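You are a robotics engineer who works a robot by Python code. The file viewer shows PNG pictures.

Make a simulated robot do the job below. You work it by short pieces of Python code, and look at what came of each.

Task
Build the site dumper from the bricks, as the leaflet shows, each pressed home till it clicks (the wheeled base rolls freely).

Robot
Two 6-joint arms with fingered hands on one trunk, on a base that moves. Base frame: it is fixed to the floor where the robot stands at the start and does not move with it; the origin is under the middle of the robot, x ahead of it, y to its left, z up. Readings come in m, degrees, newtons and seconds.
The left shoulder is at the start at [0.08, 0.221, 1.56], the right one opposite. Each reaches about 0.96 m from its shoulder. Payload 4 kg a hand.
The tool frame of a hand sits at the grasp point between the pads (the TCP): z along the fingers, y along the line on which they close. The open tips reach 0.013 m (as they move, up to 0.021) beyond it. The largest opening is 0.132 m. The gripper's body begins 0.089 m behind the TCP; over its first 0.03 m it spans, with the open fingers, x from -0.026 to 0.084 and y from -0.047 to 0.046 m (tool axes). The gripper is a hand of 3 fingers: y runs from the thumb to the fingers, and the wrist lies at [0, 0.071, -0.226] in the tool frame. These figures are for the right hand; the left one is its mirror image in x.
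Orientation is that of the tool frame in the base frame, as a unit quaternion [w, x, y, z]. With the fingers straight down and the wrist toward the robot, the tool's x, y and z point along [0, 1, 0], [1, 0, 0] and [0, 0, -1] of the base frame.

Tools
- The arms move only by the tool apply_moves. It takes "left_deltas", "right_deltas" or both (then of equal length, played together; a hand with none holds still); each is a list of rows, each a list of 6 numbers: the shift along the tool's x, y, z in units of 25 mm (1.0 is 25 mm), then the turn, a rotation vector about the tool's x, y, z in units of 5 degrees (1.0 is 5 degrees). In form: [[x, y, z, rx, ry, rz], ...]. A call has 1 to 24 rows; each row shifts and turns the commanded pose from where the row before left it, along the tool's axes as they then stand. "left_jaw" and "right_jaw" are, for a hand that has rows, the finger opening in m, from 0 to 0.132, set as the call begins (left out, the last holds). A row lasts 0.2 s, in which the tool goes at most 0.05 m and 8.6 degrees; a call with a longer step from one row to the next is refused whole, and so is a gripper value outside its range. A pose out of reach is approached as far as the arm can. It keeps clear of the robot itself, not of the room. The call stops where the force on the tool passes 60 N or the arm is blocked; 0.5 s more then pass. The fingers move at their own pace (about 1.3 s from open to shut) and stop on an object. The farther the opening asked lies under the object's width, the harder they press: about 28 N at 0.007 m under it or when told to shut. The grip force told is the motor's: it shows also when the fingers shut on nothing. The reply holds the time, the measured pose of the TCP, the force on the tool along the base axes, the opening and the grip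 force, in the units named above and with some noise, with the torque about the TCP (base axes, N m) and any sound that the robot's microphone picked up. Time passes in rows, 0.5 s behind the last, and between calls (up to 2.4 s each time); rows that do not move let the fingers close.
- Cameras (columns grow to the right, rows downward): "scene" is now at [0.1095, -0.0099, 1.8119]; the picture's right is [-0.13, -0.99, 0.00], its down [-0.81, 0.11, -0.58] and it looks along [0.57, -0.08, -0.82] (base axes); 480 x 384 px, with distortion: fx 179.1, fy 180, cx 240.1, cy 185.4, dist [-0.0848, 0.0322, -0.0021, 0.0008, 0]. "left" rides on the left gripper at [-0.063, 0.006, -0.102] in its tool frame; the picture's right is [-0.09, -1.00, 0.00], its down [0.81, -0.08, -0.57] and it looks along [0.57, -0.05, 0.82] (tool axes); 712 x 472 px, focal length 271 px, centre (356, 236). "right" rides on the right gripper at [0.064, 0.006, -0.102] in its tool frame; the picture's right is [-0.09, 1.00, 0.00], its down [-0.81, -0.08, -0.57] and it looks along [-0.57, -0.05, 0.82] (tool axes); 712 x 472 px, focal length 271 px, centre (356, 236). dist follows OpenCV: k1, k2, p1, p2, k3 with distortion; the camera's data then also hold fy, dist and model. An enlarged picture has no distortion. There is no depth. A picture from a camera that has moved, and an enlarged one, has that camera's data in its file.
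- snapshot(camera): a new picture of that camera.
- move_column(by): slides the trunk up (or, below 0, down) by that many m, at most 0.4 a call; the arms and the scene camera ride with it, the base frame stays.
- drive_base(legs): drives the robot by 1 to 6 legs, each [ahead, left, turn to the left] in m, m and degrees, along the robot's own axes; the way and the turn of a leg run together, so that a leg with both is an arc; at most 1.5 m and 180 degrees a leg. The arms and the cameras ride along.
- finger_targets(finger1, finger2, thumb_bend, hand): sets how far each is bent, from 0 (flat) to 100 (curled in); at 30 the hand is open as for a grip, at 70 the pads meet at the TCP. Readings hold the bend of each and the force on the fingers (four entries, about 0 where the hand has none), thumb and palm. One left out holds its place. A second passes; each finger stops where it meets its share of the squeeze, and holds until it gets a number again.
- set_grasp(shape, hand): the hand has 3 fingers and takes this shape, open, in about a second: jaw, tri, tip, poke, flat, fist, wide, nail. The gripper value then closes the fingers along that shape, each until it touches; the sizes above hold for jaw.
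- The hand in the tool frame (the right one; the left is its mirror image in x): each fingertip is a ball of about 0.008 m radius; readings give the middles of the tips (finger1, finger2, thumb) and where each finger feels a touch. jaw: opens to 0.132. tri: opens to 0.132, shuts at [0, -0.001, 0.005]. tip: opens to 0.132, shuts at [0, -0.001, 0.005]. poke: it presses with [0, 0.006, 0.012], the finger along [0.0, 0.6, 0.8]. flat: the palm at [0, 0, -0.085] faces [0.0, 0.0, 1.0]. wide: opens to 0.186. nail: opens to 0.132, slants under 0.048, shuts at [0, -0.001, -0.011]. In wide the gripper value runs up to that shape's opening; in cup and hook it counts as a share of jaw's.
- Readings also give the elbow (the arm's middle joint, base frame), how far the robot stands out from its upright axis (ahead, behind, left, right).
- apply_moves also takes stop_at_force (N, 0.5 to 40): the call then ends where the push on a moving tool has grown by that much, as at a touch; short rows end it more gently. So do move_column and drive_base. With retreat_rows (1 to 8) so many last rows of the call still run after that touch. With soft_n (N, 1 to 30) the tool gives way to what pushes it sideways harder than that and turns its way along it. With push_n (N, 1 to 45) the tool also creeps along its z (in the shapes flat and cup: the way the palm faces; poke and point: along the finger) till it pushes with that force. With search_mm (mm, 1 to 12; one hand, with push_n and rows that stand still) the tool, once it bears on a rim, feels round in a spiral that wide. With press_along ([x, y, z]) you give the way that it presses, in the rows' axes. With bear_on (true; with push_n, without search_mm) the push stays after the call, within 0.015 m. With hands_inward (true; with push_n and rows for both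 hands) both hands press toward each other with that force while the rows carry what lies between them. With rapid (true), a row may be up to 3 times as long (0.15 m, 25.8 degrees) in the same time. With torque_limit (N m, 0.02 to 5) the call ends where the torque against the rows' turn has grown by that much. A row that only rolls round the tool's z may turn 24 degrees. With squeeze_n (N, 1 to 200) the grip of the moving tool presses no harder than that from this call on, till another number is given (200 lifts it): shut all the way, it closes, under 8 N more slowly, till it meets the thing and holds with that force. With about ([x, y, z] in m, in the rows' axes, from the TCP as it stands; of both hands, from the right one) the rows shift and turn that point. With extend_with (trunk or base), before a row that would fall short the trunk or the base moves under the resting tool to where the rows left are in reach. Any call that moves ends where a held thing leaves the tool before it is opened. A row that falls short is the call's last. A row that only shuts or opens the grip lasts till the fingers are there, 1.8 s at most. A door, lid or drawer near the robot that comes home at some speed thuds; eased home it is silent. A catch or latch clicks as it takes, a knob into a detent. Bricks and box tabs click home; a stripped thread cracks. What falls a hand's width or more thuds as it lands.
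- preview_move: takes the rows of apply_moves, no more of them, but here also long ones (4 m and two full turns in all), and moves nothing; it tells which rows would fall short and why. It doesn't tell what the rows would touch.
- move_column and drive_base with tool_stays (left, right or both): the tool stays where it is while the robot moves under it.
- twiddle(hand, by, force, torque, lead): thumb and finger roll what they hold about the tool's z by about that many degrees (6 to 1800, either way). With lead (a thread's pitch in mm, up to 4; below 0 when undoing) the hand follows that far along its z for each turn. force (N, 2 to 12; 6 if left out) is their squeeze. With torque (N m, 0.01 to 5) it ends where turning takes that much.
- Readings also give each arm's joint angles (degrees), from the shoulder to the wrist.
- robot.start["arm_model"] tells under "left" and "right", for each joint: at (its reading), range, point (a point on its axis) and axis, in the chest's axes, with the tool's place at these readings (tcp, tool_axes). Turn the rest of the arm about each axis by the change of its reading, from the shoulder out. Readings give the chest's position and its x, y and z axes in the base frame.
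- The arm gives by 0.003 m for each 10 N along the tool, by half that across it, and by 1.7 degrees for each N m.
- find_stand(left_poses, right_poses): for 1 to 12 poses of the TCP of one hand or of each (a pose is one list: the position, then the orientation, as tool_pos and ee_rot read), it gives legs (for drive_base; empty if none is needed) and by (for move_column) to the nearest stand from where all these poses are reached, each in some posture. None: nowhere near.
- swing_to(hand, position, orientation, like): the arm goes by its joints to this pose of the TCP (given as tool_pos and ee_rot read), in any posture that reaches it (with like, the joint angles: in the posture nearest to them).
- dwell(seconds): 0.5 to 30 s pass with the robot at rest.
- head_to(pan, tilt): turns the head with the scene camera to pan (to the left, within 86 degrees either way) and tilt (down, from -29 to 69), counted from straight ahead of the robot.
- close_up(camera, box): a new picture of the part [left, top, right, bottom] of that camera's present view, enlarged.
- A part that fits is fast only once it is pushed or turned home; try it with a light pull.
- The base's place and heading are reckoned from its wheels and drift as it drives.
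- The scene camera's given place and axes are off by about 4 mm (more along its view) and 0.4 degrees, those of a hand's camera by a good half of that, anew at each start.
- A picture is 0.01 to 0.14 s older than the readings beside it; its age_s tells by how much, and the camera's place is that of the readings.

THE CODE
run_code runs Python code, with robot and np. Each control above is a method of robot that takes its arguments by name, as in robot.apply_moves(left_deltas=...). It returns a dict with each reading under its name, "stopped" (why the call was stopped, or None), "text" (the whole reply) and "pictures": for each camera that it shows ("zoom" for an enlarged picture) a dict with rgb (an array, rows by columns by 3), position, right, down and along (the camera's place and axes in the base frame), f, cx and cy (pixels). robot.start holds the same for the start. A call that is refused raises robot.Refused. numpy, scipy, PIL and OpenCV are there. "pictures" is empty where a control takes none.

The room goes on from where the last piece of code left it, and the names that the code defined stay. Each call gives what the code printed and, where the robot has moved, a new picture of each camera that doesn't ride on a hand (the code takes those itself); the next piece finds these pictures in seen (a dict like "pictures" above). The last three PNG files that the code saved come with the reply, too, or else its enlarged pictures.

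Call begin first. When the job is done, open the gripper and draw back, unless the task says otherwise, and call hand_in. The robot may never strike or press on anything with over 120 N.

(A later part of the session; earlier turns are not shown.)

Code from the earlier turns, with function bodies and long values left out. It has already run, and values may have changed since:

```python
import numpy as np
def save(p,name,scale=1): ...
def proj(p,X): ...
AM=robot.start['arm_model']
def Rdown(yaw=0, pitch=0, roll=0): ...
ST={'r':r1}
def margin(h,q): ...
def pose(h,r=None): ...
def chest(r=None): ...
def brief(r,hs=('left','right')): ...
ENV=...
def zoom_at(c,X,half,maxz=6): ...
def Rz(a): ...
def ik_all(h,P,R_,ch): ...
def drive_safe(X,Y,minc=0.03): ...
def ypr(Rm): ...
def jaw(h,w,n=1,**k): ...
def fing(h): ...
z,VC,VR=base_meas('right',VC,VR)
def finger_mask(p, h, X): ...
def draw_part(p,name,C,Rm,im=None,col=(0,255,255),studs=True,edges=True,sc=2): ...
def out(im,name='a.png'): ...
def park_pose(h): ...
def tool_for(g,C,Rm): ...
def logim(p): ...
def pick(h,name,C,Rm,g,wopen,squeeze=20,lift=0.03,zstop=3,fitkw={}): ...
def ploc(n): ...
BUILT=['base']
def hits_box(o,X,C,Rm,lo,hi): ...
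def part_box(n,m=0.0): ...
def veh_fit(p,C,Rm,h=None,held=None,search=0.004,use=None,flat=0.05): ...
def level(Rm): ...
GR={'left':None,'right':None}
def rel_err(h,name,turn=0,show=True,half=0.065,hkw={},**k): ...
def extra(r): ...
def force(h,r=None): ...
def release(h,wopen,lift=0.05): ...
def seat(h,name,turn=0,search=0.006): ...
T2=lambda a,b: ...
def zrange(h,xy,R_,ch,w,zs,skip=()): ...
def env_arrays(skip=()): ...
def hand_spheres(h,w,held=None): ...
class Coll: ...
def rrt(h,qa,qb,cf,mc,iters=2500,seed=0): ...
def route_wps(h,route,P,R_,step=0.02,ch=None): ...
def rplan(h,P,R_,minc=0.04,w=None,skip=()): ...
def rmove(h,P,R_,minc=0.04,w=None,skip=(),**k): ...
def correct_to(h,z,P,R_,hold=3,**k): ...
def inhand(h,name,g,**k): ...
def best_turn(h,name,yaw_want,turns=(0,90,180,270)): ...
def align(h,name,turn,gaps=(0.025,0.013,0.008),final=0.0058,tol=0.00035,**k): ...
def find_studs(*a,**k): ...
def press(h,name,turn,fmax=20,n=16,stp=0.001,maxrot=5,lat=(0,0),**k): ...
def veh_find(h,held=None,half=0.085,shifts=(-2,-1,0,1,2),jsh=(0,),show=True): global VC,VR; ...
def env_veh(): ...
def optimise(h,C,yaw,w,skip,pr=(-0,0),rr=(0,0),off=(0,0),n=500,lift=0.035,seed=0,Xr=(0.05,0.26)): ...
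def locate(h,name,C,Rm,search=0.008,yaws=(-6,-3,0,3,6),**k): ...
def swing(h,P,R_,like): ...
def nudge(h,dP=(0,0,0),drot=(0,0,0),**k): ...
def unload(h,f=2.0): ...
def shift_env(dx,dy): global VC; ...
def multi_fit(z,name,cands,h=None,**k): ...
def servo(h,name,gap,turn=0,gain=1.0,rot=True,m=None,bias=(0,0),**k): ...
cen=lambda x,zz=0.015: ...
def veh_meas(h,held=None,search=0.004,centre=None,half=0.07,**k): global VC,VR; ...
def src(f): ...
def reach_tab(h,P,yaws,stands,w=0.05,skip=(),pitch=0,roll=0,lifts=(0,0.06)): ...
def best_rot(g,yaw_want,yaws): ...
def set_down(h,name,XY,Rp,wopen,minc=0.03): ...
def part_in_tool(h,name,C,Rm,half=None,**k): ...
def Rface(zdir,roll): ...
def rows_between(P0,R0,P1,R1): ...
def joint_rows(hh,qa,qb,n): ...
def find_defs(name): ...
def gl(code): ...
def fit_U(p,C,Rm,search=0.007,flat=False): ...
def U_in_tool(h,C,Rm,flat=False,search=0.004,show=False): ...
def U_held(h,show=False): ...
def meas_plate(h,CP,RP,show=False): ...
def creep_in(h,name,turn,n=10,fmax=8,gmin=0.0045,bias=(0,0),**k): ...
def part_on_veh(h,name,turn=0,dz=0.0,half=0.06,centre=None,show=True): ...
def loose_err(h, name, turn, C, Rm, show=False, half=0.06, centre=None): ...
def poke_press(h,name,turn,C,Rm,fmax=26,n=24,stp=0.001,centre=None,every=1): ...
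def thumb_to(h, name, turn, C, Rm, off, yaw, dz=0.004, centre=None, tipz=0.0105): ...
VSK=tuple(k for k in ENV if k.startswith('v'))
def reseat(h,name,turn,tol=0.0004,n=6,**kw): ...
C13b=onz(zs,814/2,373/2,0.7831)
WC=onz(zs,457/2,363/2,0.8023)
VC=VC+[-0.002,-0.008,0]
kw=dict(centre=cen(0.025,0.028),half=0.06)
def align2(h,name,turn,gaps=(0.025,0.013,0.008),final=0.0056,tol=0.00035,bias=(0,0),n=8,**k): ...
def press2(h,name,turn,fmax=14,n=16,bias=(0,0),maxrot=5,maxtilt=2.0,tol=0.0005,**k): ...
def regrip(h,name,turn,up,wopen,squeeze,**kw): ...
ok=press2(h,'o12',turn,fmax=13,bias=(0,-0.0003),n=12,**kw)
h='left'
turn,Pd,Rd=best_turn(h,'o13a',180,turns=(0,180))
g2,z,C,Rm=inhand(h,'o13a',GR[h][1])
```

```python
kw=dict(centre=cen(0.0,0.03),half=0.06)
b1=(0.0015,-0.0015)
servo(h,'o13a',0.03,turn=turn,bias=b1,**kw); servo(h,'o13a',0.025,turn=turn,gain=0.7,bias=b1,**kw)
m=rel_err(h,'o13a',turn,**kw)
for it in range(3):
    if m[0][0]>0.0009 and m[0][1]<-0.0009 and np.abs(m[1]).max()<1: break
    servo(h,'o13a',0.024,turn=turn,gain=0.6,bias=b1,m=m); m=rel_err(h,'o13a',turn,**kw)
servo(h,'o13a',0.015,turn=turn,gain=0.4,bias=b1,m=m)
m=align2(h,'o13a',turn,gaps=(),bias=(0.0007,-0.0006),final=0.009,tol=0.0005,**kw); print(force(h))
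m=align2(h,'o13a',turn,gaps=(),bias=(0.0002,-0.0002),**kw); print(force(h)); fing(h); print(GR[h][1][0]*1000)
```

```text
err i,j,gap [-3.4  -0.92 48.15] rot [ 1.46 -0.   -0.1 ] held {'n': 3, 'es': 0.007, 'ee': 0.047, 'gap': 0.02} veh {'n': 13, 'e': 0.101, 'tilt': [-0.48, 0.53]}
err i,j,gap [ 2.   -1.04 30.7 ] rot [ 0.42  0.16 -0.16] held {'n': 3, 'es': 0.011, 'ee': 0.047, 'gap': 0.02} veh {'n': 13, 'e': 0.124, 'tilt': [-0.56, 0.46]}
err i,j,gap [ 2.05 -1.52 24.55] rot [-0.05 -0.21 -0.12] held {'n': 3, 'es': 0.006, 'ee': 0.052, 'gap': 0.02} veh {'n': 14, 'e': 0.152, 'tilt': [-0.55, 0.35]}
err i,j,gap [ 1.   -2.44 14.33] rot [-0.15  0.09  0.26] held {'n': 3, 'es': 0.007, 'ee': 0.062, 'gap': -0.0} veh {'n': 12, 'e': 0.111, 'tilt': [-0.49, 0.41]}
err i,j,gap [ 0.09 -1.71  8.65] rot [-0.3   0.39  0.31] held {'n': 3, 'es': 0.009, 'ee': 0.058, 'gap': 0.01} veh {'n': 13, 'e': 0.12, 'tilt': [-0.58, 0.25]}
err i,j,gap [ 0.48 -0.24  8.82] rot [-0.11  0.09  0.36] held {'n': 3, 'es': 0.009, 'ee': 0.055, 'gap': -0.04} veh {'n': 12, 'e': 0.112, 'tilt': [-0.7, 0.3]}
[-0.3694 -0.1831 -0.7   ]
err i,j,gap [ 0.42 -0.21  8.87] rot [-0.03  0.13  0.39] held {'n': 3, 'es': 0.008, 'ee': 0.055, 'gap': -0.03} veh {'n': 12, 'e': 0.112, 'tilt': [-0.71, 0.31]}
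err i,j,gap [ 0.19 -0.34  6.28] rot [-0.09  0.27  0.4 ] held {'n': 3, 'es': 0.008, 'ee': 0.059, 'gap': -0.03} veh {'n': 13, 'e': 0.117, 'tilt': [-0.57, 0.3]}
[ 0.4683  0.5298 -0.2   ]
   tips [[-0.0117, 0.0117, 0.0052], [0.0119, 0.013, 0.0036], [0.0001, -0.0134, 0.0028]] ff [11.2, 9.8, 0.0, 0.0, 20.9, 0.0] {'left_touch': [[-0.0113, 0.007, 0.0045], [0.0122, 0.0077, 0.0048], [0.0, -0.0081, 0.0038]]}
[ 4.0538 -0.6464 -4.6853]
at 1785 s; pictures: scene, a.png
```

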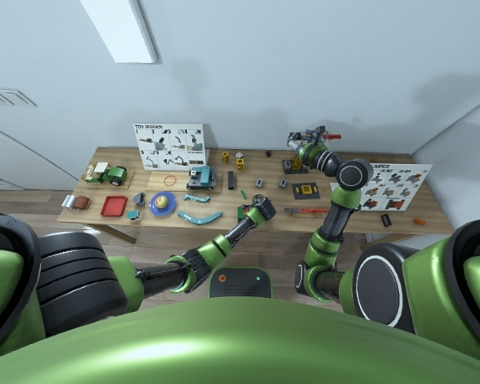

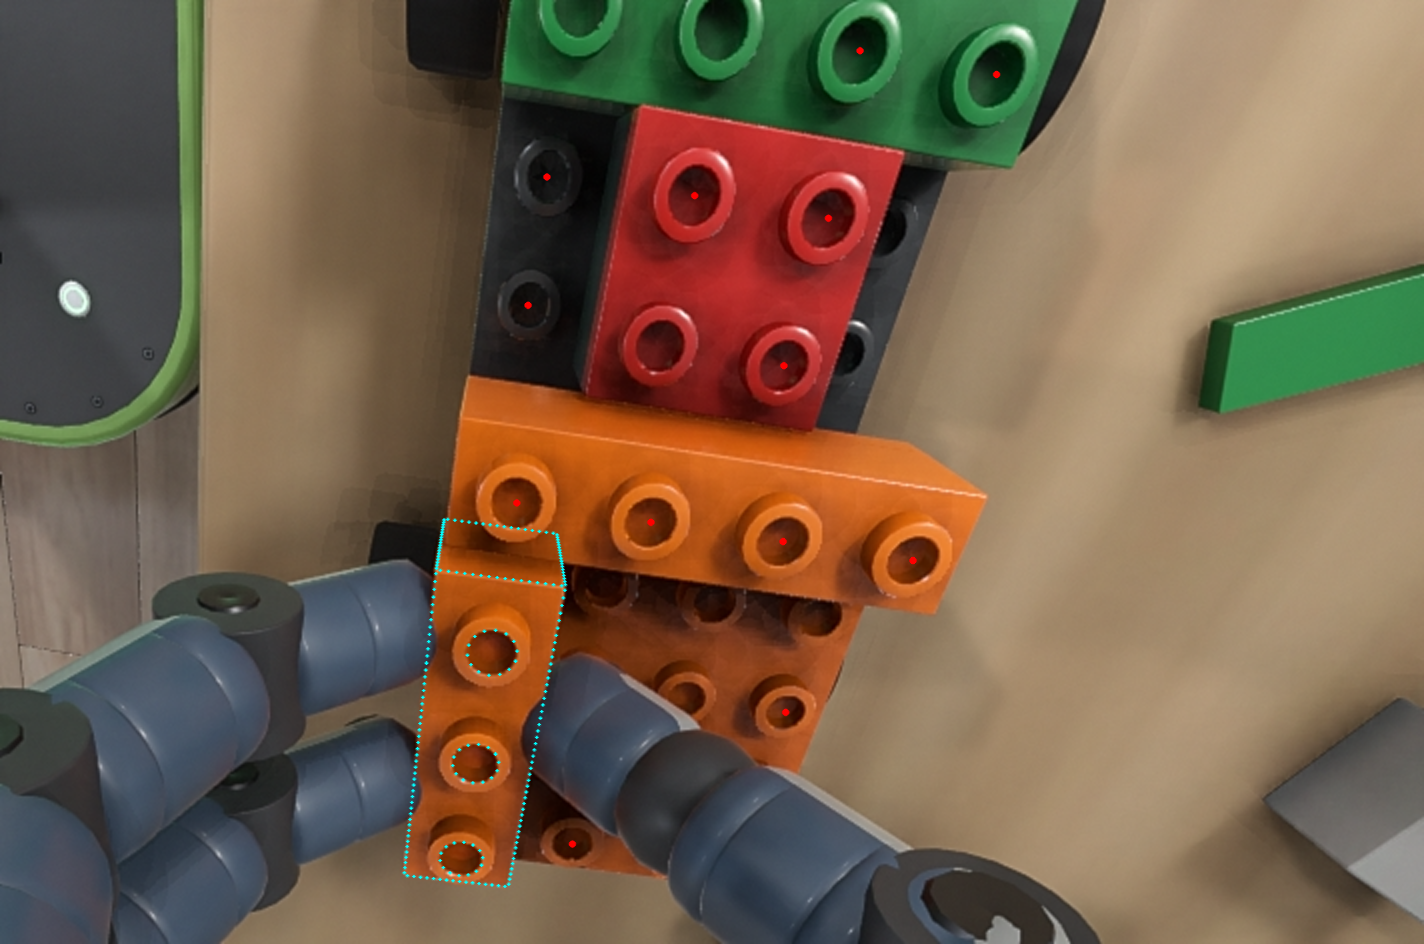

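```python
ok=press2(h,'o13a',turn,fmax=14,bias=(0.0001,-0.0001),n=18,**kw); print(ok,GR[h][1][0]*1000); fing(h)
```

```text
err i,j,gap [ 0.3  -0.35  6.17] rot [-0.1   0.18  0.38] held {'n': 3, 'es': 0.009, 'ee': 0.061, 'gap': -0.03} veh {'n': 13, 'e': 0.117, 'tilt': [-0.57, 0.3]}
0 v [-1.   0.6  0. ]  err i,j,gap [0.52 0.14 5.93] rot [-0.61  0.5   0.23] held {'n': 3, 'es': 0.009, 'ee': 0.074, 'gap': -0.02} veh {'n': 14, 'e': 0.137, 'tilt': [-0.5, 0.33]}
1 v [ 0.3 -0.5 -0.1]  err i,j,gap [0.33 0.09 4.11] rot [-0.67  0.23  0.28] held {'n': 3, 'es': 0.007, 'ee': 0.074, 'gap': -0.03} veh {'n': 12, 'e': 0.105, 'tilt': [-0.59, 0.25]}
2 v [ 0.5 -0.3  0.2]  err i,j,gap [0.16 0.15 3.32] rot [-0.31  0.26  0.38] held {'n': 3, 'es': 0.008, 'ee': 0.058, 'gap': -0.04} veh {'n': 13, 'e': 0.122, 'tilt': [-0.53, 0.32]}
3 v [ 1.1 -0.2  1.4]  err i,j,gap [0.76 0.   2.32] rot [-0.08 -0.6   0.22] held {'n': 3, 'es': 0.01, 'ee': 0.064, 'gap': -0.05} veh {'n': 14, 'e': 0.142, 'tilt': [-0.56, 0.28]}
4 v [0.5 0.5 3.9]  err i,j,gap [0.74 0.15 1.9 ] rot [ 0.26 -0.66  0.32] held {'n': 3, 'es': 0.009, 'ee': 0.055, 'gap': -0.05} veh {'n': 14, 'e': 0.159, 'tilt': [-0.67, 0.24]}
5 v [0.4 0.1 3.8]  err i,j,gap [0.72 0.08 1.93] rot [ 0.09 -0.71  0.27] held {'n': 3, 'es': 0.011, 'ee': 0.056, 'gap': -0.05} veh {'n': 13, 'e': 0.138, 'tilt': [-0.66, 0.25]}
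6 v [ 0.5 -0.5  7. ]  err i,j,gap [0.83 0.1  1.63] rot [ 0.19 -0.87  0.31] held {'n': 3, 'es': 0.011, 'ee': 0.057, 'gap': -0.06} veh {'n': 14, 'e': 0.158, 'tilt': [-0.59, 0.24]}
7 v [-0.5  0.5  8.2]  err i,j,gap [0.6  0.11 1.63] rot [-0.   -0.83  0.33] held {'n': 3, 'es': 0.009, 'ee': 0.052, 'gap': -0.05} veh {'n': 12, 'e': 0.113, 'tilt': [-0.53, 0.31]}
8 v [ 1.1 -0.2  8.6]  err i,j,gap [0.8  0.03 1.3 ] rot [ 0.31 -1.17  0.23] held {'n': 3, 'es': 0.011, 'ee': 0.063, 'gap': -0.06} veh {'n': 13, 'e': 0.123, 'tilt': [-0.52, 0.33]}
9 v [1.2 0.5 6.3]  err i,j,gap [ 0.87  0.18 -0.59] rot [ 0.89 -1.02  0.47] held {'n': 3, 'es': 0.011, 'ee': 0.063, 'gap': -0.05} veh {'n': 12, 'e': 0.149, 'tilt': [-0.69, 0.28]}
10 v [ 1.5 -0.3  9.6] heard: click err i,j,gap [ 1.05  0.2  -1.51] rot [ 0.54 -1.16  0.47] held {'n': 3, 'es': 0.01, 'ee': 0.07, 'gap': -0.06} veh {'n': 12, 'e': 0.153, 'tilt': [-0.55, 0.31]}
True [ 4.2561 -0.5059 -4.7728]
   tips [[-0.0117, 0.0117, 0.0052], [0.0119, 0.013, 0.0036], [0.0001, -0.0134, 0.0028]] ff [12.1, 10.7, 0.0, 0.0, 25.6, 0.0] {'left_touch': [[-0.0114, 0.007, 0.0054], [0.0118, 0.0075, 0.0043], [0.0003, -0.0081, 0.0037]]}
at 1793 s; pictures: scene, a.png
```

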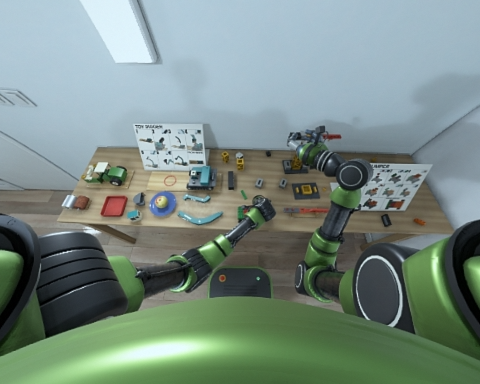

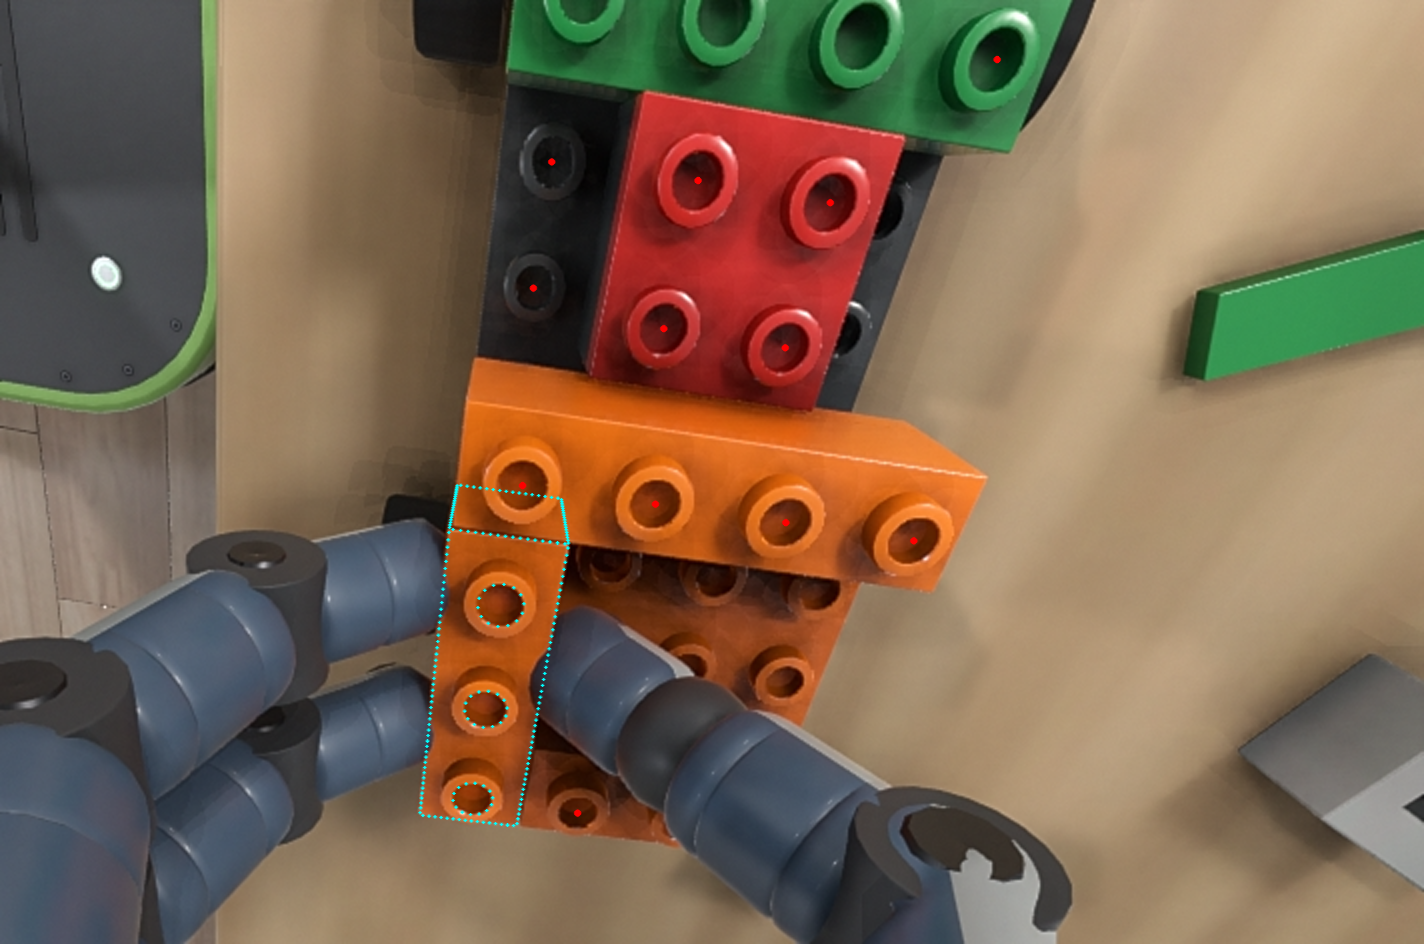

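```python
release(h,0.026,lift=0.055); BUILT.append('o13a'); z=veh_find(h,shifts=(0,))
e,er,C,Rm=loose_err(h,'o13a',turn,VC+VR@ploc('o13a'),VR@Rz(turn),centre=cen(0.02,0.03),half=0.07)
r=rmove(h,*park_pose(h),minc=0.035,stop_at_force=6)
VSK=tuple(k for k in ENV if k.startswith('v')); T3=VC+VR@ploc('o13b')
for hh in ('left','right'):
    b=optimise(hh,T3,2.4,0.03,VSK,n=500,lift=0.05,Xr=(-0.25,0.2))
```

```text
released [ 0.5 -0.3 -0.7] 
t=1798.5 stop=None
 left P=[ 0.3497 -0.5456  0.8917] F=[ 0.4  1.2 -0.7] M=[-0.01  0.04 -0.01] w=0.0258 g=0.1 q=[-46.9, 7.5, 0.0, 88.1, -31.1, -72.6, -126.6]
hypotheses []
Traceback (most recent call last):
  File "code202", line 1, in <module>
    release(h,0.026,lift=0.055); BUILT.append('o13a'); z=veh_find(h,shifts=(0,))
                                                         ~~~~~~~~^^^^^^^^^^^^^^^
  File "code87", line 12, in veh_find
    res.sort(key=lambda a:-a[0]); print('hypotheses',[(a[1],a[2],a[0]) for a in res]); _,k,j,VC,VR,info,UV=res[0]
                                                                                                           ~~~^^^
IndexError: list index out of range
at 1799 s; pictures: scene, 2565_zoom.png
```

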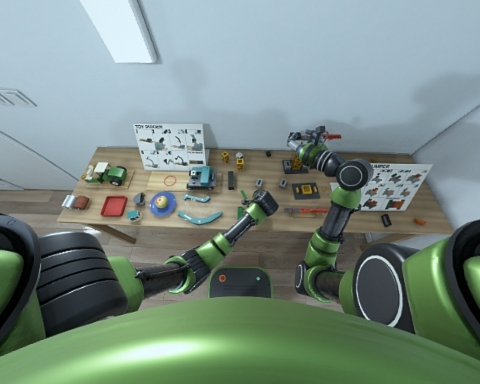

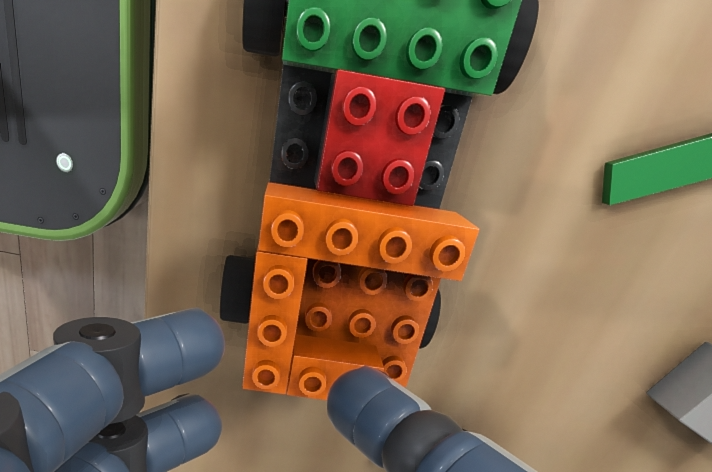

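```python
r=jaw(h,0.12,n=3)
z=zoom_at(h,VC+VR@np.array([0.005,0,0.025]),0.075)
fits={}
for use in (['base','green','red'],['plate'],['o14','o13a','o12'],['plate','o14','o13a','o12'],BUILT):
    C,Rm,info,UV=veh_fit(z,VC,VR,h,None,0.004,use=use); fits[tuple(use)]=(C,Rm); print(use,C,ypr(Rm),info)
C0,R0=fits[('base','green','red')]
im=None
for b in BUILT: im=draw_part(z,b,C0+R0@ploc(b),R0,im=im,studs=True)
out(im)
zs=zoom_at('scene',VC+[0,0,0.02],0.05); save(zs,'z.png',2)
```

```text
['base', 'green', 'red'] [ 0.3726 -0.5078  0.798 ] [ -0.57  -0.16 -87.92] {'n': 10, 'e': 0.075}
['plate'] [ 0.3736 -0.5082  0.7962] [  0.73   0.31 -87.88] {'n': 7, 'e': 0.043}
['o14', 'o13a', 'o12'] [ 0.3734 -0.5079  0.7977] [  0.45   0.37 -87.96] {'n': 7, 'e': 0.055}
['plate', 'o14', 'o13a', 'o12'] [ 0.3731 -0.5077  0.7978] [  0.08   0.7  -87.98] {'n': 13, 'e': 0.082}
['base', 'black', 'red', 'grey', 'green', 'plate', 'o14', 'o12', 'o13a'] [ 0.3727 -0.5077  0.7981] [ -0.26   0.39 -87.84] {'n': 25, 'e': 0.173}
at 1800 s; pictures: scene, a.png, z.png
```

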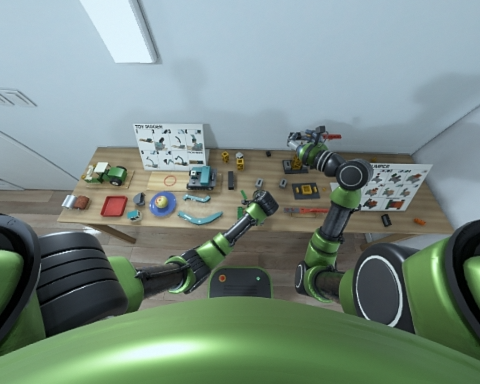

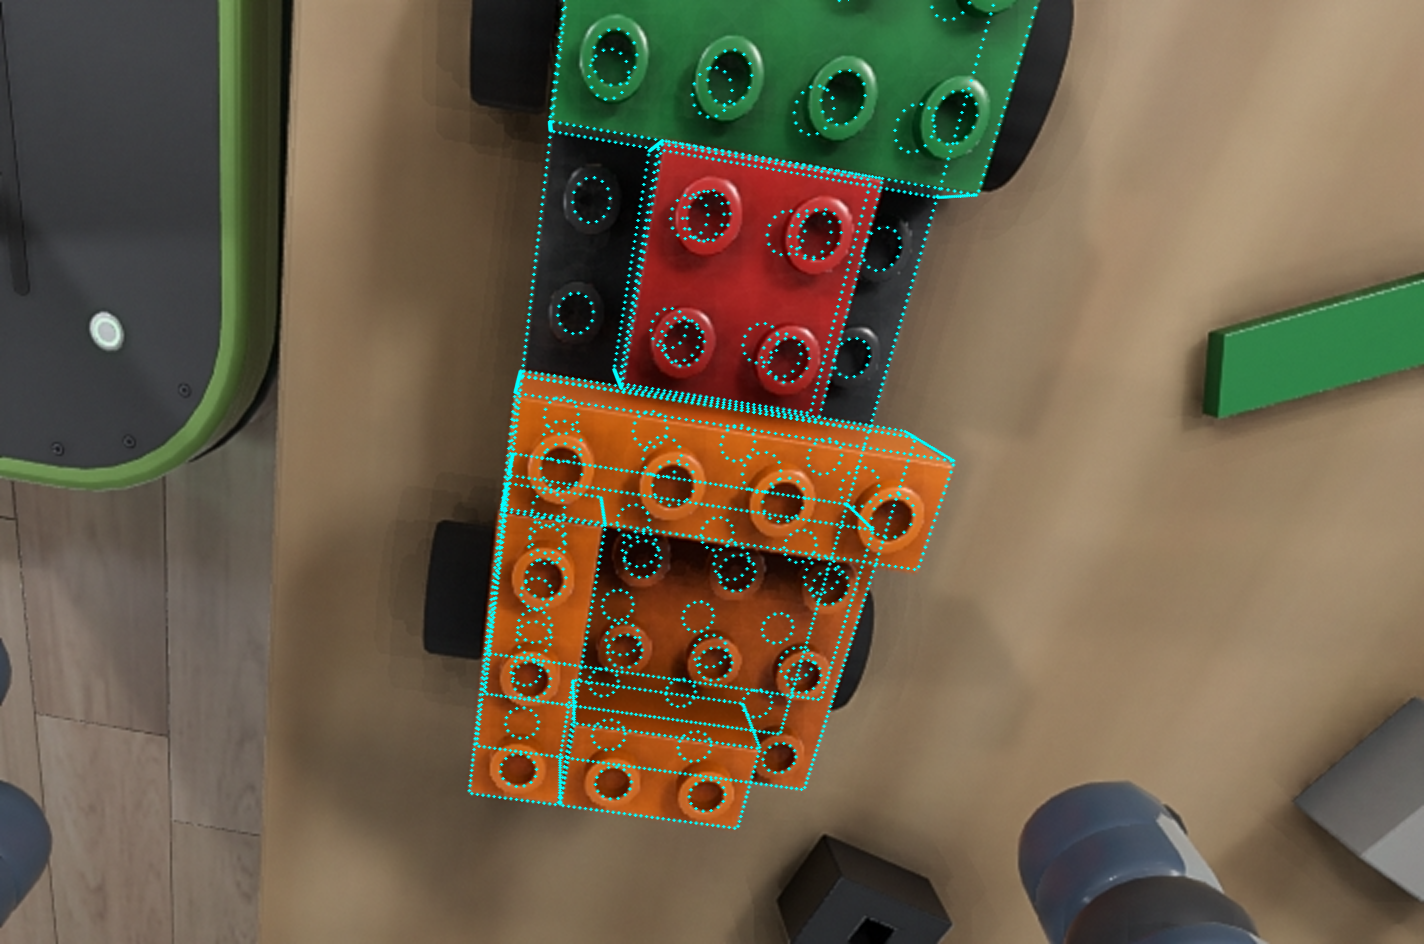

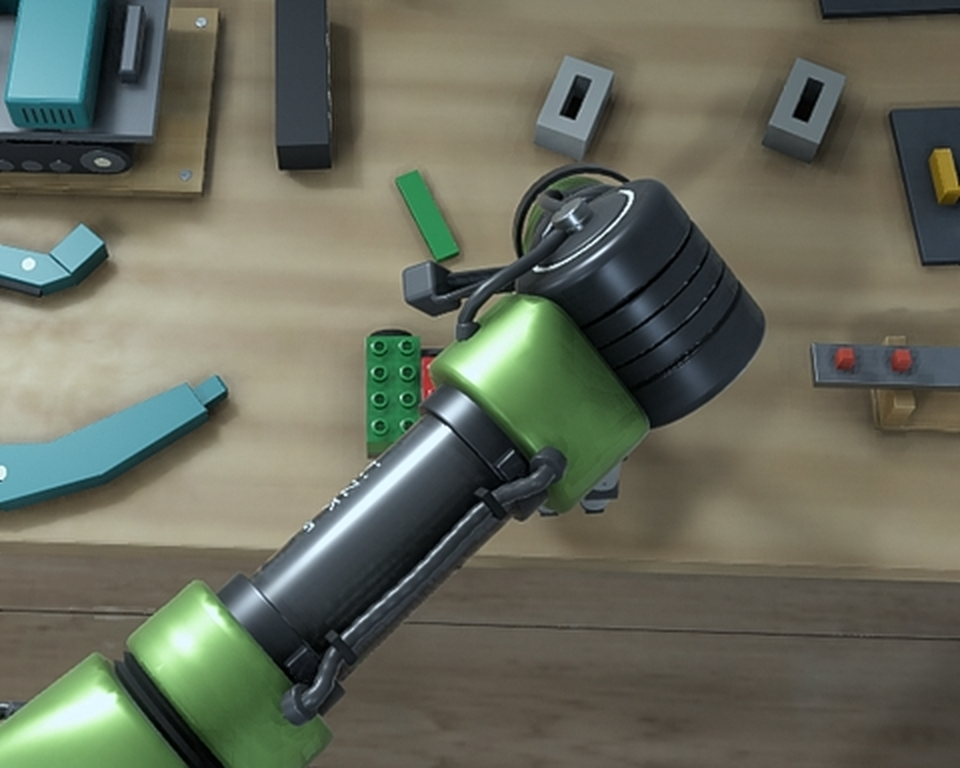

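```python
env_veh(); r=jaw(h,0.02,n=3)
cf=Coll(h,0.02); best=[]
for yaw in (180,150,120,90):
  for roll in (0,-20,20):
    for X,Zt in ((0.20,0.76),(0.18,0.74)):
        Rg=Rdown(yaw,0,roll); camp=np.array([X,-0.53,Zt+0.10]); P=camp-Rg@np.array([-0.063,0.006,-0.102]); q=ik_all(h,P,Rg,chest())
        if q is None: continue
        v=Rg.T@(VC+[0,0,0.02]-camp); v/=np.linalg.norm(v); ang=np.degrees(np.arccos(v@np.array([0.57,-0.05,0.82])))
        print(yaw,roll,X,round(margin(h,q)),cf(q,True),round(ang),v.round(2))
```

```text
180 0 0.2 40 (0.028, 'table', 'finger', 0.071, 0.002) 80 [-0.11 -0.97  0.24]
180 0 0.18 37 (0.034, 'table', 'finger', 0.075, -0.018) 85 [-0.1  -0.99  0.12]
180 -20 0.2 38 (0.018, 'table', 'finger', 0.076, 0.002) 75 [-0.02 -0.97  0.26]
180 -20 0.18 35 (0.03, 'table', 'finger', 0.083, -0.018) 82 [-0.05 -0.99  0.14]
180 20 0.2 43 (0.044, 'table', 'tip', 0.09, 0.003) 84 [-0.18 -0.97  0.19]
180 20 0.18 40 (0.048, 'table', 'finger', 0.093, -0.017) 88 [-0.13 -0.99  0.07]
150 0 0.2 39 (0.06, 'table', 'finger', 0.084, -0.02) 95 [-0.58 -0.78  0.24]
150 0 0.18 36 (0.071, 'table', 'finger', 0.09, -0.04) 101 [-0.58 -0.81  0.12]
150 -20 0.2 34 (0.04, 'table', 'finger', 0.077, -0.04) 83 [-0.46 -0.78  0.42]
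150 -20 0.18 31 (0.056, 'table', 'finger', 0.088, -0.06) 90 [-0.51 -0.81  0.31]
150 20 0.2 36 (0.082, 'table', 'finger', 0.115, 0.004) 107 [-0.62 -0.78  0.03]
150 20 0.18 43 (0.087, 'table', 'finger', 0.117, -0.016) 112 [-0.59 -0.81 -0.09]
120 0 0.2 -2 (0.098, 'table', 'finger', 0.118, -0.018) 107 [-0.89 -0.39  0.24]
120 0 0.18 5 (0.103, 'table', 'cam', 0.124, -0.038) 114 [-0.91 -0.41  0.12]
120 -20 0.2 21 (0.071, 'table', 'finger', 0.112, -0.052) 89 [-0.76 -0.39  0.53]
120 -20 0.18 30 (0.089, 'table', 'finger', 0.122, -0.072) 96 [-0.81 -0.41  0.42]
120 20 0.2 8 (0.103, 'table', 'cam', 0.146, 0.016) 125 [-0.92 -0.39 -0.08]
120 20 0.18 6 (0.101, 'table', 'cam', 0.147, -0.004) 131 [-0.89 -0.41 -0.2 ]
90 0 0.2 45 (0.104, 'table', 'cam', 0.159, 0.006) 111 [-0.97  0.11  0.24]
90 0 0.18 44 (0.102, 'table', 'cam', 0.162, -0.014) 118 [-0.99  0.1   0.12]
90 -20 0.2 34 (0.078, 'table', 'tip', 0.161, -0.032) 91 [-0.83  0.11  0.55]
90 -20 0.18 25 (0.098, 'table', 'tip', 0.169, -0.052) 98 [-0.89  0.1   0.45]
90 20 0.2 44 (0.103, 'table', 'cam', 0.174, 0.014) 131 [-0.99  0.11 -0.11]
90 20 0.18 44 (0.101, 'table', 'cam', 0.172, -0.006) 138 [-0.97  0.1  -0.23]
at 1803 s; pictures: scene
```

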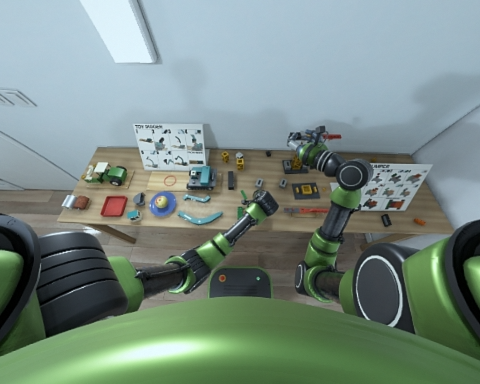

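```python
def side_view(h,T,az,el=(10,28),dist=(0.13,0.2),w=0.12,n=500,seed=0):
    rnd=np.random.default_rng(seed); cf=Coll(h,w); sx=1 if h=='right' else -1; cp=np.array([0.064*sx,0.006,-0.102])
    al=np.array([-0.57*sx,-0.05,0.82]); rt=np.array([-0.09,1.0*sx,0]); dn=np.array([-0.81*sx,-0.08,-0.57]); o=[]
    for it in range(n):
        e_=np.radians(rnd.uniform(*el)); a_=np.radians(az+rnd.uniform(-15,15)); d_=rnd.uniform(*dist)
        camp=T+d_*np.array([np.cos(e_)*np.cos(a_),np.cos(e_)*np.sin(a_),np.sin(e_)])
        Rg=Rdown(rnd.uniform(-180,180),rnd.uniform(-30,30),rnd.uniform(-60,60)); v=Rg.T@(T-camp)/d_
        if v@al<0.5 or abs(v@rt)/(v@al)>0.35 or abs(v@dn)/(v@al)>0.55: continue
        P=camp-Rg@cp; q=ik_all(h,P,Rg,chest())
        if q is None or q[3]<20 or q[5]>-15: continue
        o.append((min(margin(h,q),15)/15+min(cf(q),0.035)/0.035-np.degrees(e_)/100-d_,P,Rg,round(margin(h,q)),cf(q,True),round(np.degrees(e_)),round(d_,3)))
    o.sort(key=lambda a:-a[0])
    for a in o[:3]: print(h,round(a[0],2),a[1].round(3),a[3:])
    return o[0] if o else None
T=VC+[-0.032,-0.02,0.02]
bl=side_view('left',T,180,n=4000); br=side_view('right',T,180,n=4000)
```

```text
left 1.43 [ 0.284 -0.543  0.839] (13, (0.037, 'v_green', 'tip', 0.057, 0.035), 27, 0.18)
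left 1.4 [ 0.246 -0.527  0.815] (12, (0.042, 'v_o13a', 'tip', 0.095, 0.052), 22, 0.199)
left 1.35 [ 0.276 -0.497  0.815] (16, (0.024, 'v_o13a', 'tip', 0.094, 0.024), 14, 0.177)
right 1.04 [ 0.263 -0.552  0.794] (19, (0.031, 'veh', 'tip', 0.015, 0.021), 22, 0.175)
right 1.01 [ 0.307 -0.526  0.803] (27, (0.012, 'veh', 'tip', 0.01, 0.027), 13, 0.148)
right 0.97 [ 0.265 -0.522  0.785] (21, (0.02, 'veh', 'tip', 0.019, 0.01), 15, 0.173)
at 1803 s; pictures: none, as the robot has not moved
```

```python
r=nudge(h,(0,0,0.04),step=0.01)
r=rmove(h,bl[1],bl[2],minc=0.03,jaw=0.12,stop_at_force=4,hold=3)
z=zoom_at(h,VC+[-0.032,0,0.015],0.075); save(z,'z.png',2)
z2=zoom_at(h,VC+[-0.032,-0.032,0.02],0.035); save(z2,'z2.png',2)
```

```text
route 3 min clearance 0.030 [[0.244, -0.624, 0.891]]
t=1815.7 stop=None
 left P=[ 0.2842 -0.5409  0.8389] F=[-0.   0.6  1.1] M=[-0.02  0.01 -0.01] w=0.1189 g=0.1 q=[-63.5, 2.8, 0.0, 79.9, -44.3, -101.8, -29.6]
at 1816 s; pictures: scene, z.png, z2.png
```

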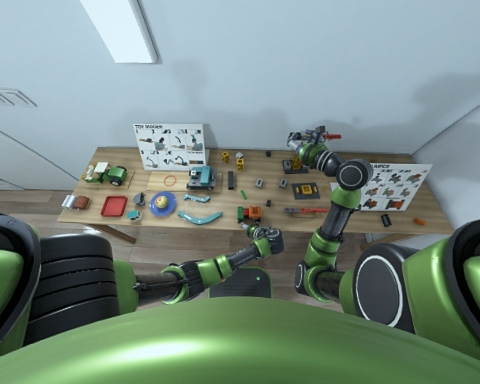

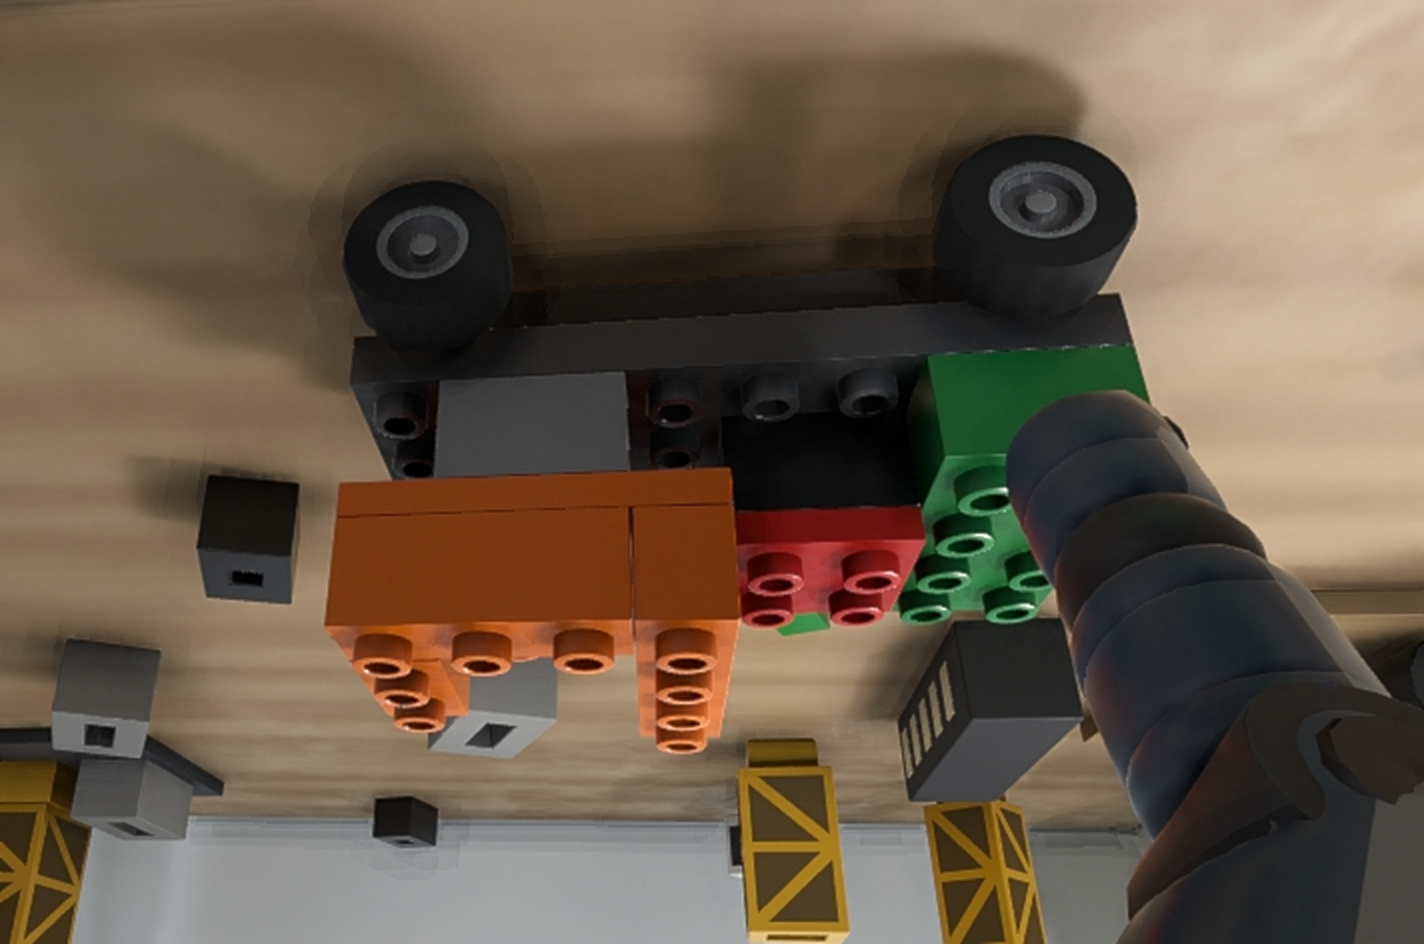

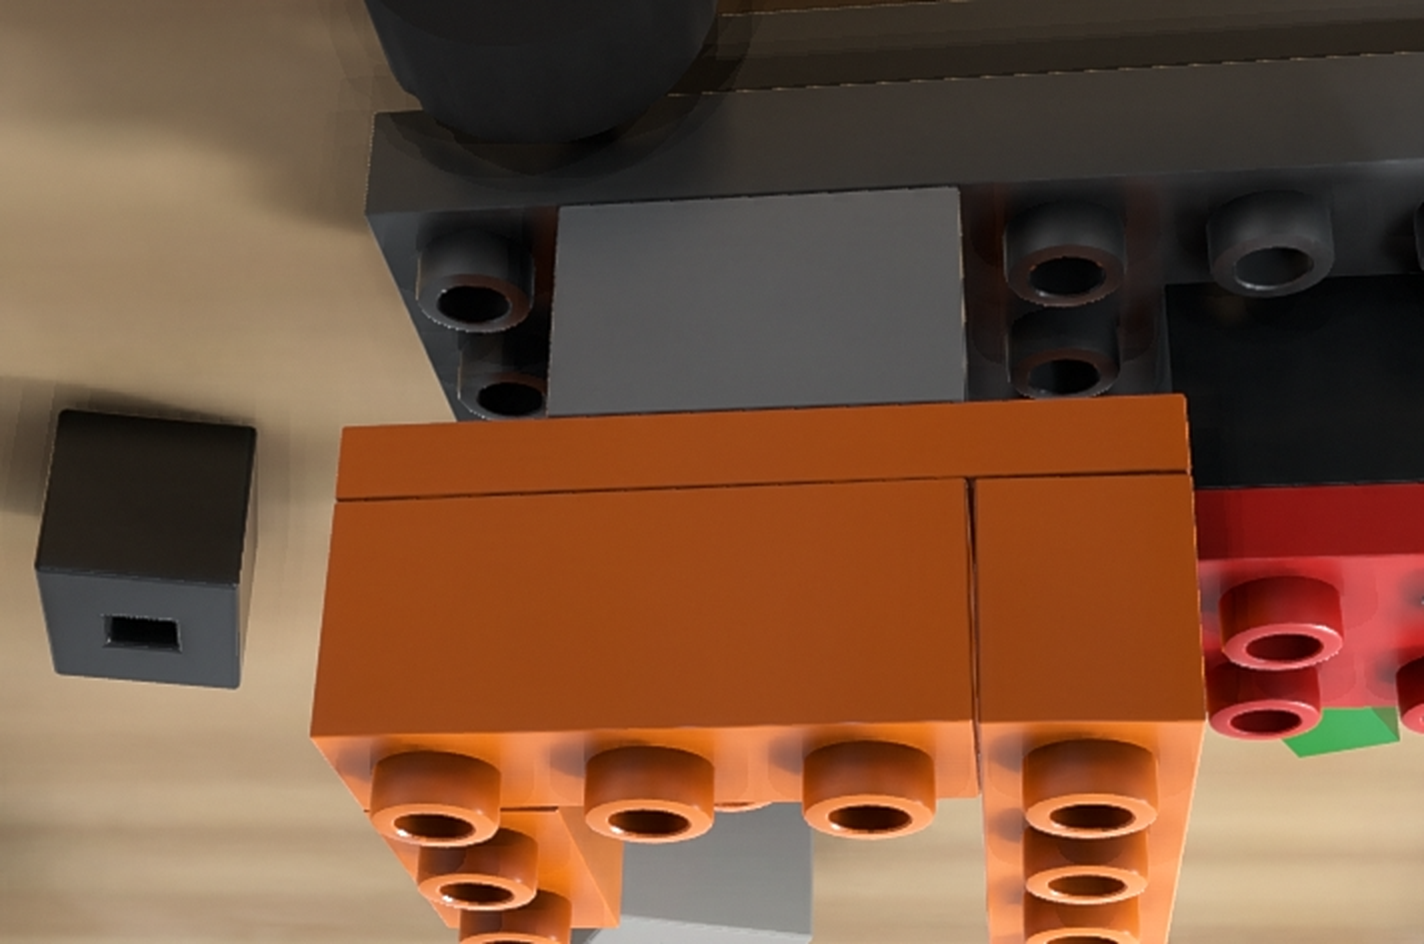

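```python
exec(src(veh_find).replace("info['e']<0.15","info['e']<0.24"))
r=rmove(h,*park_pose(h),minc=0.033,stop_at_force=6)
VSK=tuple(k for k in ENV if k.startswith('v')); T3=VC+VR@ploc('o13b'); print(T3)
for hh in ('left','right'):
    b=optimise(hh,T3,2.4,0.03,VSK,n=500,lift=0.05,Xr=(-0.25,0.2))
print(AM['left']['range'])
```

```text
route 3 min clearance 0.031 [[0.417, -0.482, 1.01]]
t=1842.3 stop=None
 left P=[ 0.4592 -0.2496  1.2852] F=[-0.2 -0.2  0.1] M=[ 0.01 -0.02 -0.01] w=0.1189 g=0.1 q=[14.5, -0.8, 0.0, 143.3, 55.4, -85.5, 69.2]
[ 0.3991 -0.5496  0.8417]
left 2.4 score 0.035 [ 0.1252 -0.2062  1.4111  0.      0.      0.    ] [-64.  46.   0.  33.  37. -96.  65.] (10, (0.072, 'cw1', 'tip'), (0.114, 'cw1', 'tip'))
right 2.4 score 0.035 [ 0.0953 -0.775   1.5399  0.      0.      0.    ] [-56.  36.   0.  27.  31. -90.  46.] (9, (0.072, 'cw1', 'tip'), (0.114, 'cw1', 'tip'))
[[-107.0, 107.0], [-66.0, 124.0], [0.0, 0.0], [2.0, 147.0], [-164.0, 164.0], [-115.0, 115.0], [-172.0, 172.0]]
at 1842 s; pictures: scene
```

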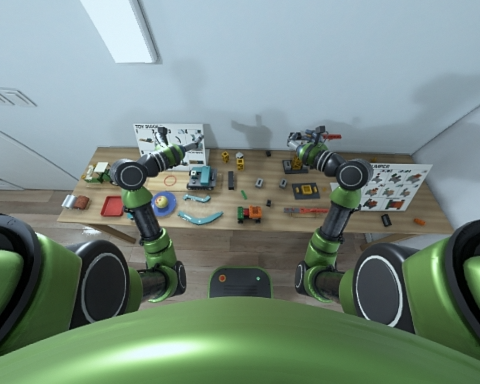

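```python
def scan(h,P,yaw,lifts=(-0.008,0.055),Xs=np.arange(-0.1,0.2,0.05),dYs=np.arange(-0.6,0.61,0.1),Zs=np.arange(1.38,1.58,0.025),w=0.03,skip=(),top=5,pitch=0,roll=0):
    o=[]; Rg=Rdown(yaw,pitch,roll); sg=1 if h=='left' else -1
    for X in Xs:
      for dY in dYs:
        for Z in Zs:
            c=np.array([X,P[1]+dY-0.221*sg,Z]); ch=(c,np.eye(3)); dd=np.linalg.norm(P+[0,0,lifts[0]]+Rg@[0,0.071,-0.226]-c-[0.074,0.221*sg,0])
            if dd>0.715 or dd<0.45 or c[1]<-1.31: continue
            qs=[ik_all(h,P+[0,0,l],Rg,ch) for l in lifts]
            if any(q is None for q in qs): continue
            o.append((min(min(margin(h,q),q[3]-20,-q[5]-12) for q in qs),c,qs))
    o.sort(key=lambda a:-a[0])
    for a in o[:top]:
        cf=Coll(h,w,skip,ch=(a[1],np.eye(3))); print(h,round(a[0]),a[1].round(3),[q.round().tolist() for q in a[2]],cf(a[2][0],True))
    return o
o=scan('right',T3,2.4,skip=VSK,top=8)
o=scan('left',T3,2.4,skip=VSK,top=4)
```

```text
right 18 [0.2   0.071 1.58 ] [[64.0, 17.0, 0.0, 49.0, -36.0, -86.0, -57.0], [64.0, 12.0, 0.0, 68.0, -37.0, -97.0, -65.0]] (0.062, 'table', 'tip', 0.292, -0.024)
right 17 [0.15  0.071 1.58 ] [[58.0, 23.0, 0.0, 40.0, -34.0, -86.0, -51.0], [58.0, 16.0, 0.0, 62.0, -35.0, -98.0, -60.0]] (0.062, 'table', 'tip', 0.292, 0.026)
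right 16 [ 0.2   -0.729  1.58 ] [[-64.0, 18.0, 0.0, 47.0, 35.0, -88.0, 53.0], [-64.0, 12.0, 0.0, 67.0, 35.0, -99.0, 61.0]] (0.062, 'table', 'tip', 0.09, -0.024)
right 16 [0.2   0.171 1.505] [[69.0, 30.0, 0.0, 42.0, -38.0, -88.0, -64.0], [69.0, 25.0, 0.0, 61.0, -38.0, -99.0, -73.0]] (0.062, 'table', 'tip', 0.292, -0.024)
right 15 [0.2   0.071 1.555] [[64.0, 14.0, 0.0, 58.0, -36.0, -90.0, -61.0], [64.0, 10.0, 0.0, 74.0, -37.0, -100.0, -68.0]] (0.062, 'table', 'tip', 0.292, -0.024)
right 14 [ 0.15  -0.729  1.58 ] [[-59.0, 24.0, 0.0, 38.0, 33.0, -87.0, 47.0], [-59.0, 17.0, 0.0, 61.0, 33.0, -101.0, 56.0]] (0.062, 'table', 'tip', 0.11, 0.026)
right 14 [ 0.2   -0.829  1.505] [[-69.0, 31.0, 0.0, 40.0, 36.0, -90.0, 60.0], [-69.0, 26.0, 0.0, 59.0, 37.0, -101.0, 69.0]] (0.062, 'table', 'tip', 0.006, -0.024)
right 13 [0.15  0.071 1.555] [[58.0, 19.0, 0.0, 50.0, -34.0, -92.0, -55.0], [58.0, 15.0, 0.0, 68.0, -35.0, -102.0, -63.0]] (0.062, 'table', 'tip', 0.292, 0.026)
left 18 [ 0.2   -0.371  1.58 ] [[-64.0, 17.0, 0.0, 49.0, 36.0, -86.0, 57.0], [-64.0, 12.0, 0.0, 68.0, 37.0, -97.0, 65.0]] (0.062, 'table', 'tip', 0.092, -0.024)
left 17 [ 0.15  -0.371  1.58 ] [[-58.0, 23.0, 0.0, 40.0, 34.0, -86.0, 51.0], [-58.0, 16.0, 0.0, 62.0, 35.0, -98.0, 60.0]] (0.062, 'table', 'tip', 0.112, 0.026)
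left 16 [ 0.2   -1.171  1.58 ] [[64.0, 18.0, 0.0, 47.0, -35.0, -88.0, -53.0], [64.0, 13.0, 0.0, 67.0, -35.0, -99.0, -61.0]] (0.062, 'table', 'tip', 0.292, -0.024)
left 16 [ 0.2   -0.271  1.505] [[-69.0, 30.0, 0.0, 42.0, 38.0, -88.0, 64.0], [-69.0, 25.0, 0.0, 61.0, 38.0, -99.0, 73.0]] (0.062, 'table', 'tip', 0.007, -0.024)
at 1842 s; pictures: none, as the robot has not moved
```

```python
VC_keep=VC.copy(); VR_keep=VR.copy()
drive_safe(-0.08,-1.27)
zs=zoom_at('scene',np.array([0.35,-1.40,0.77]),0.16); save(zs,'z.png',2)
print((proj(zs,np.array([C13b,WC]))*2).round())
```

```text
base [0.9291, -0.8829, 51.2] un [ 1.2792 -0.0698] None
baseW [-0.0702 -1.2798  1.6   ]
[[673. 382.]
 [316. 357.]]
at 1847 s; pictures: scene, z.png
```

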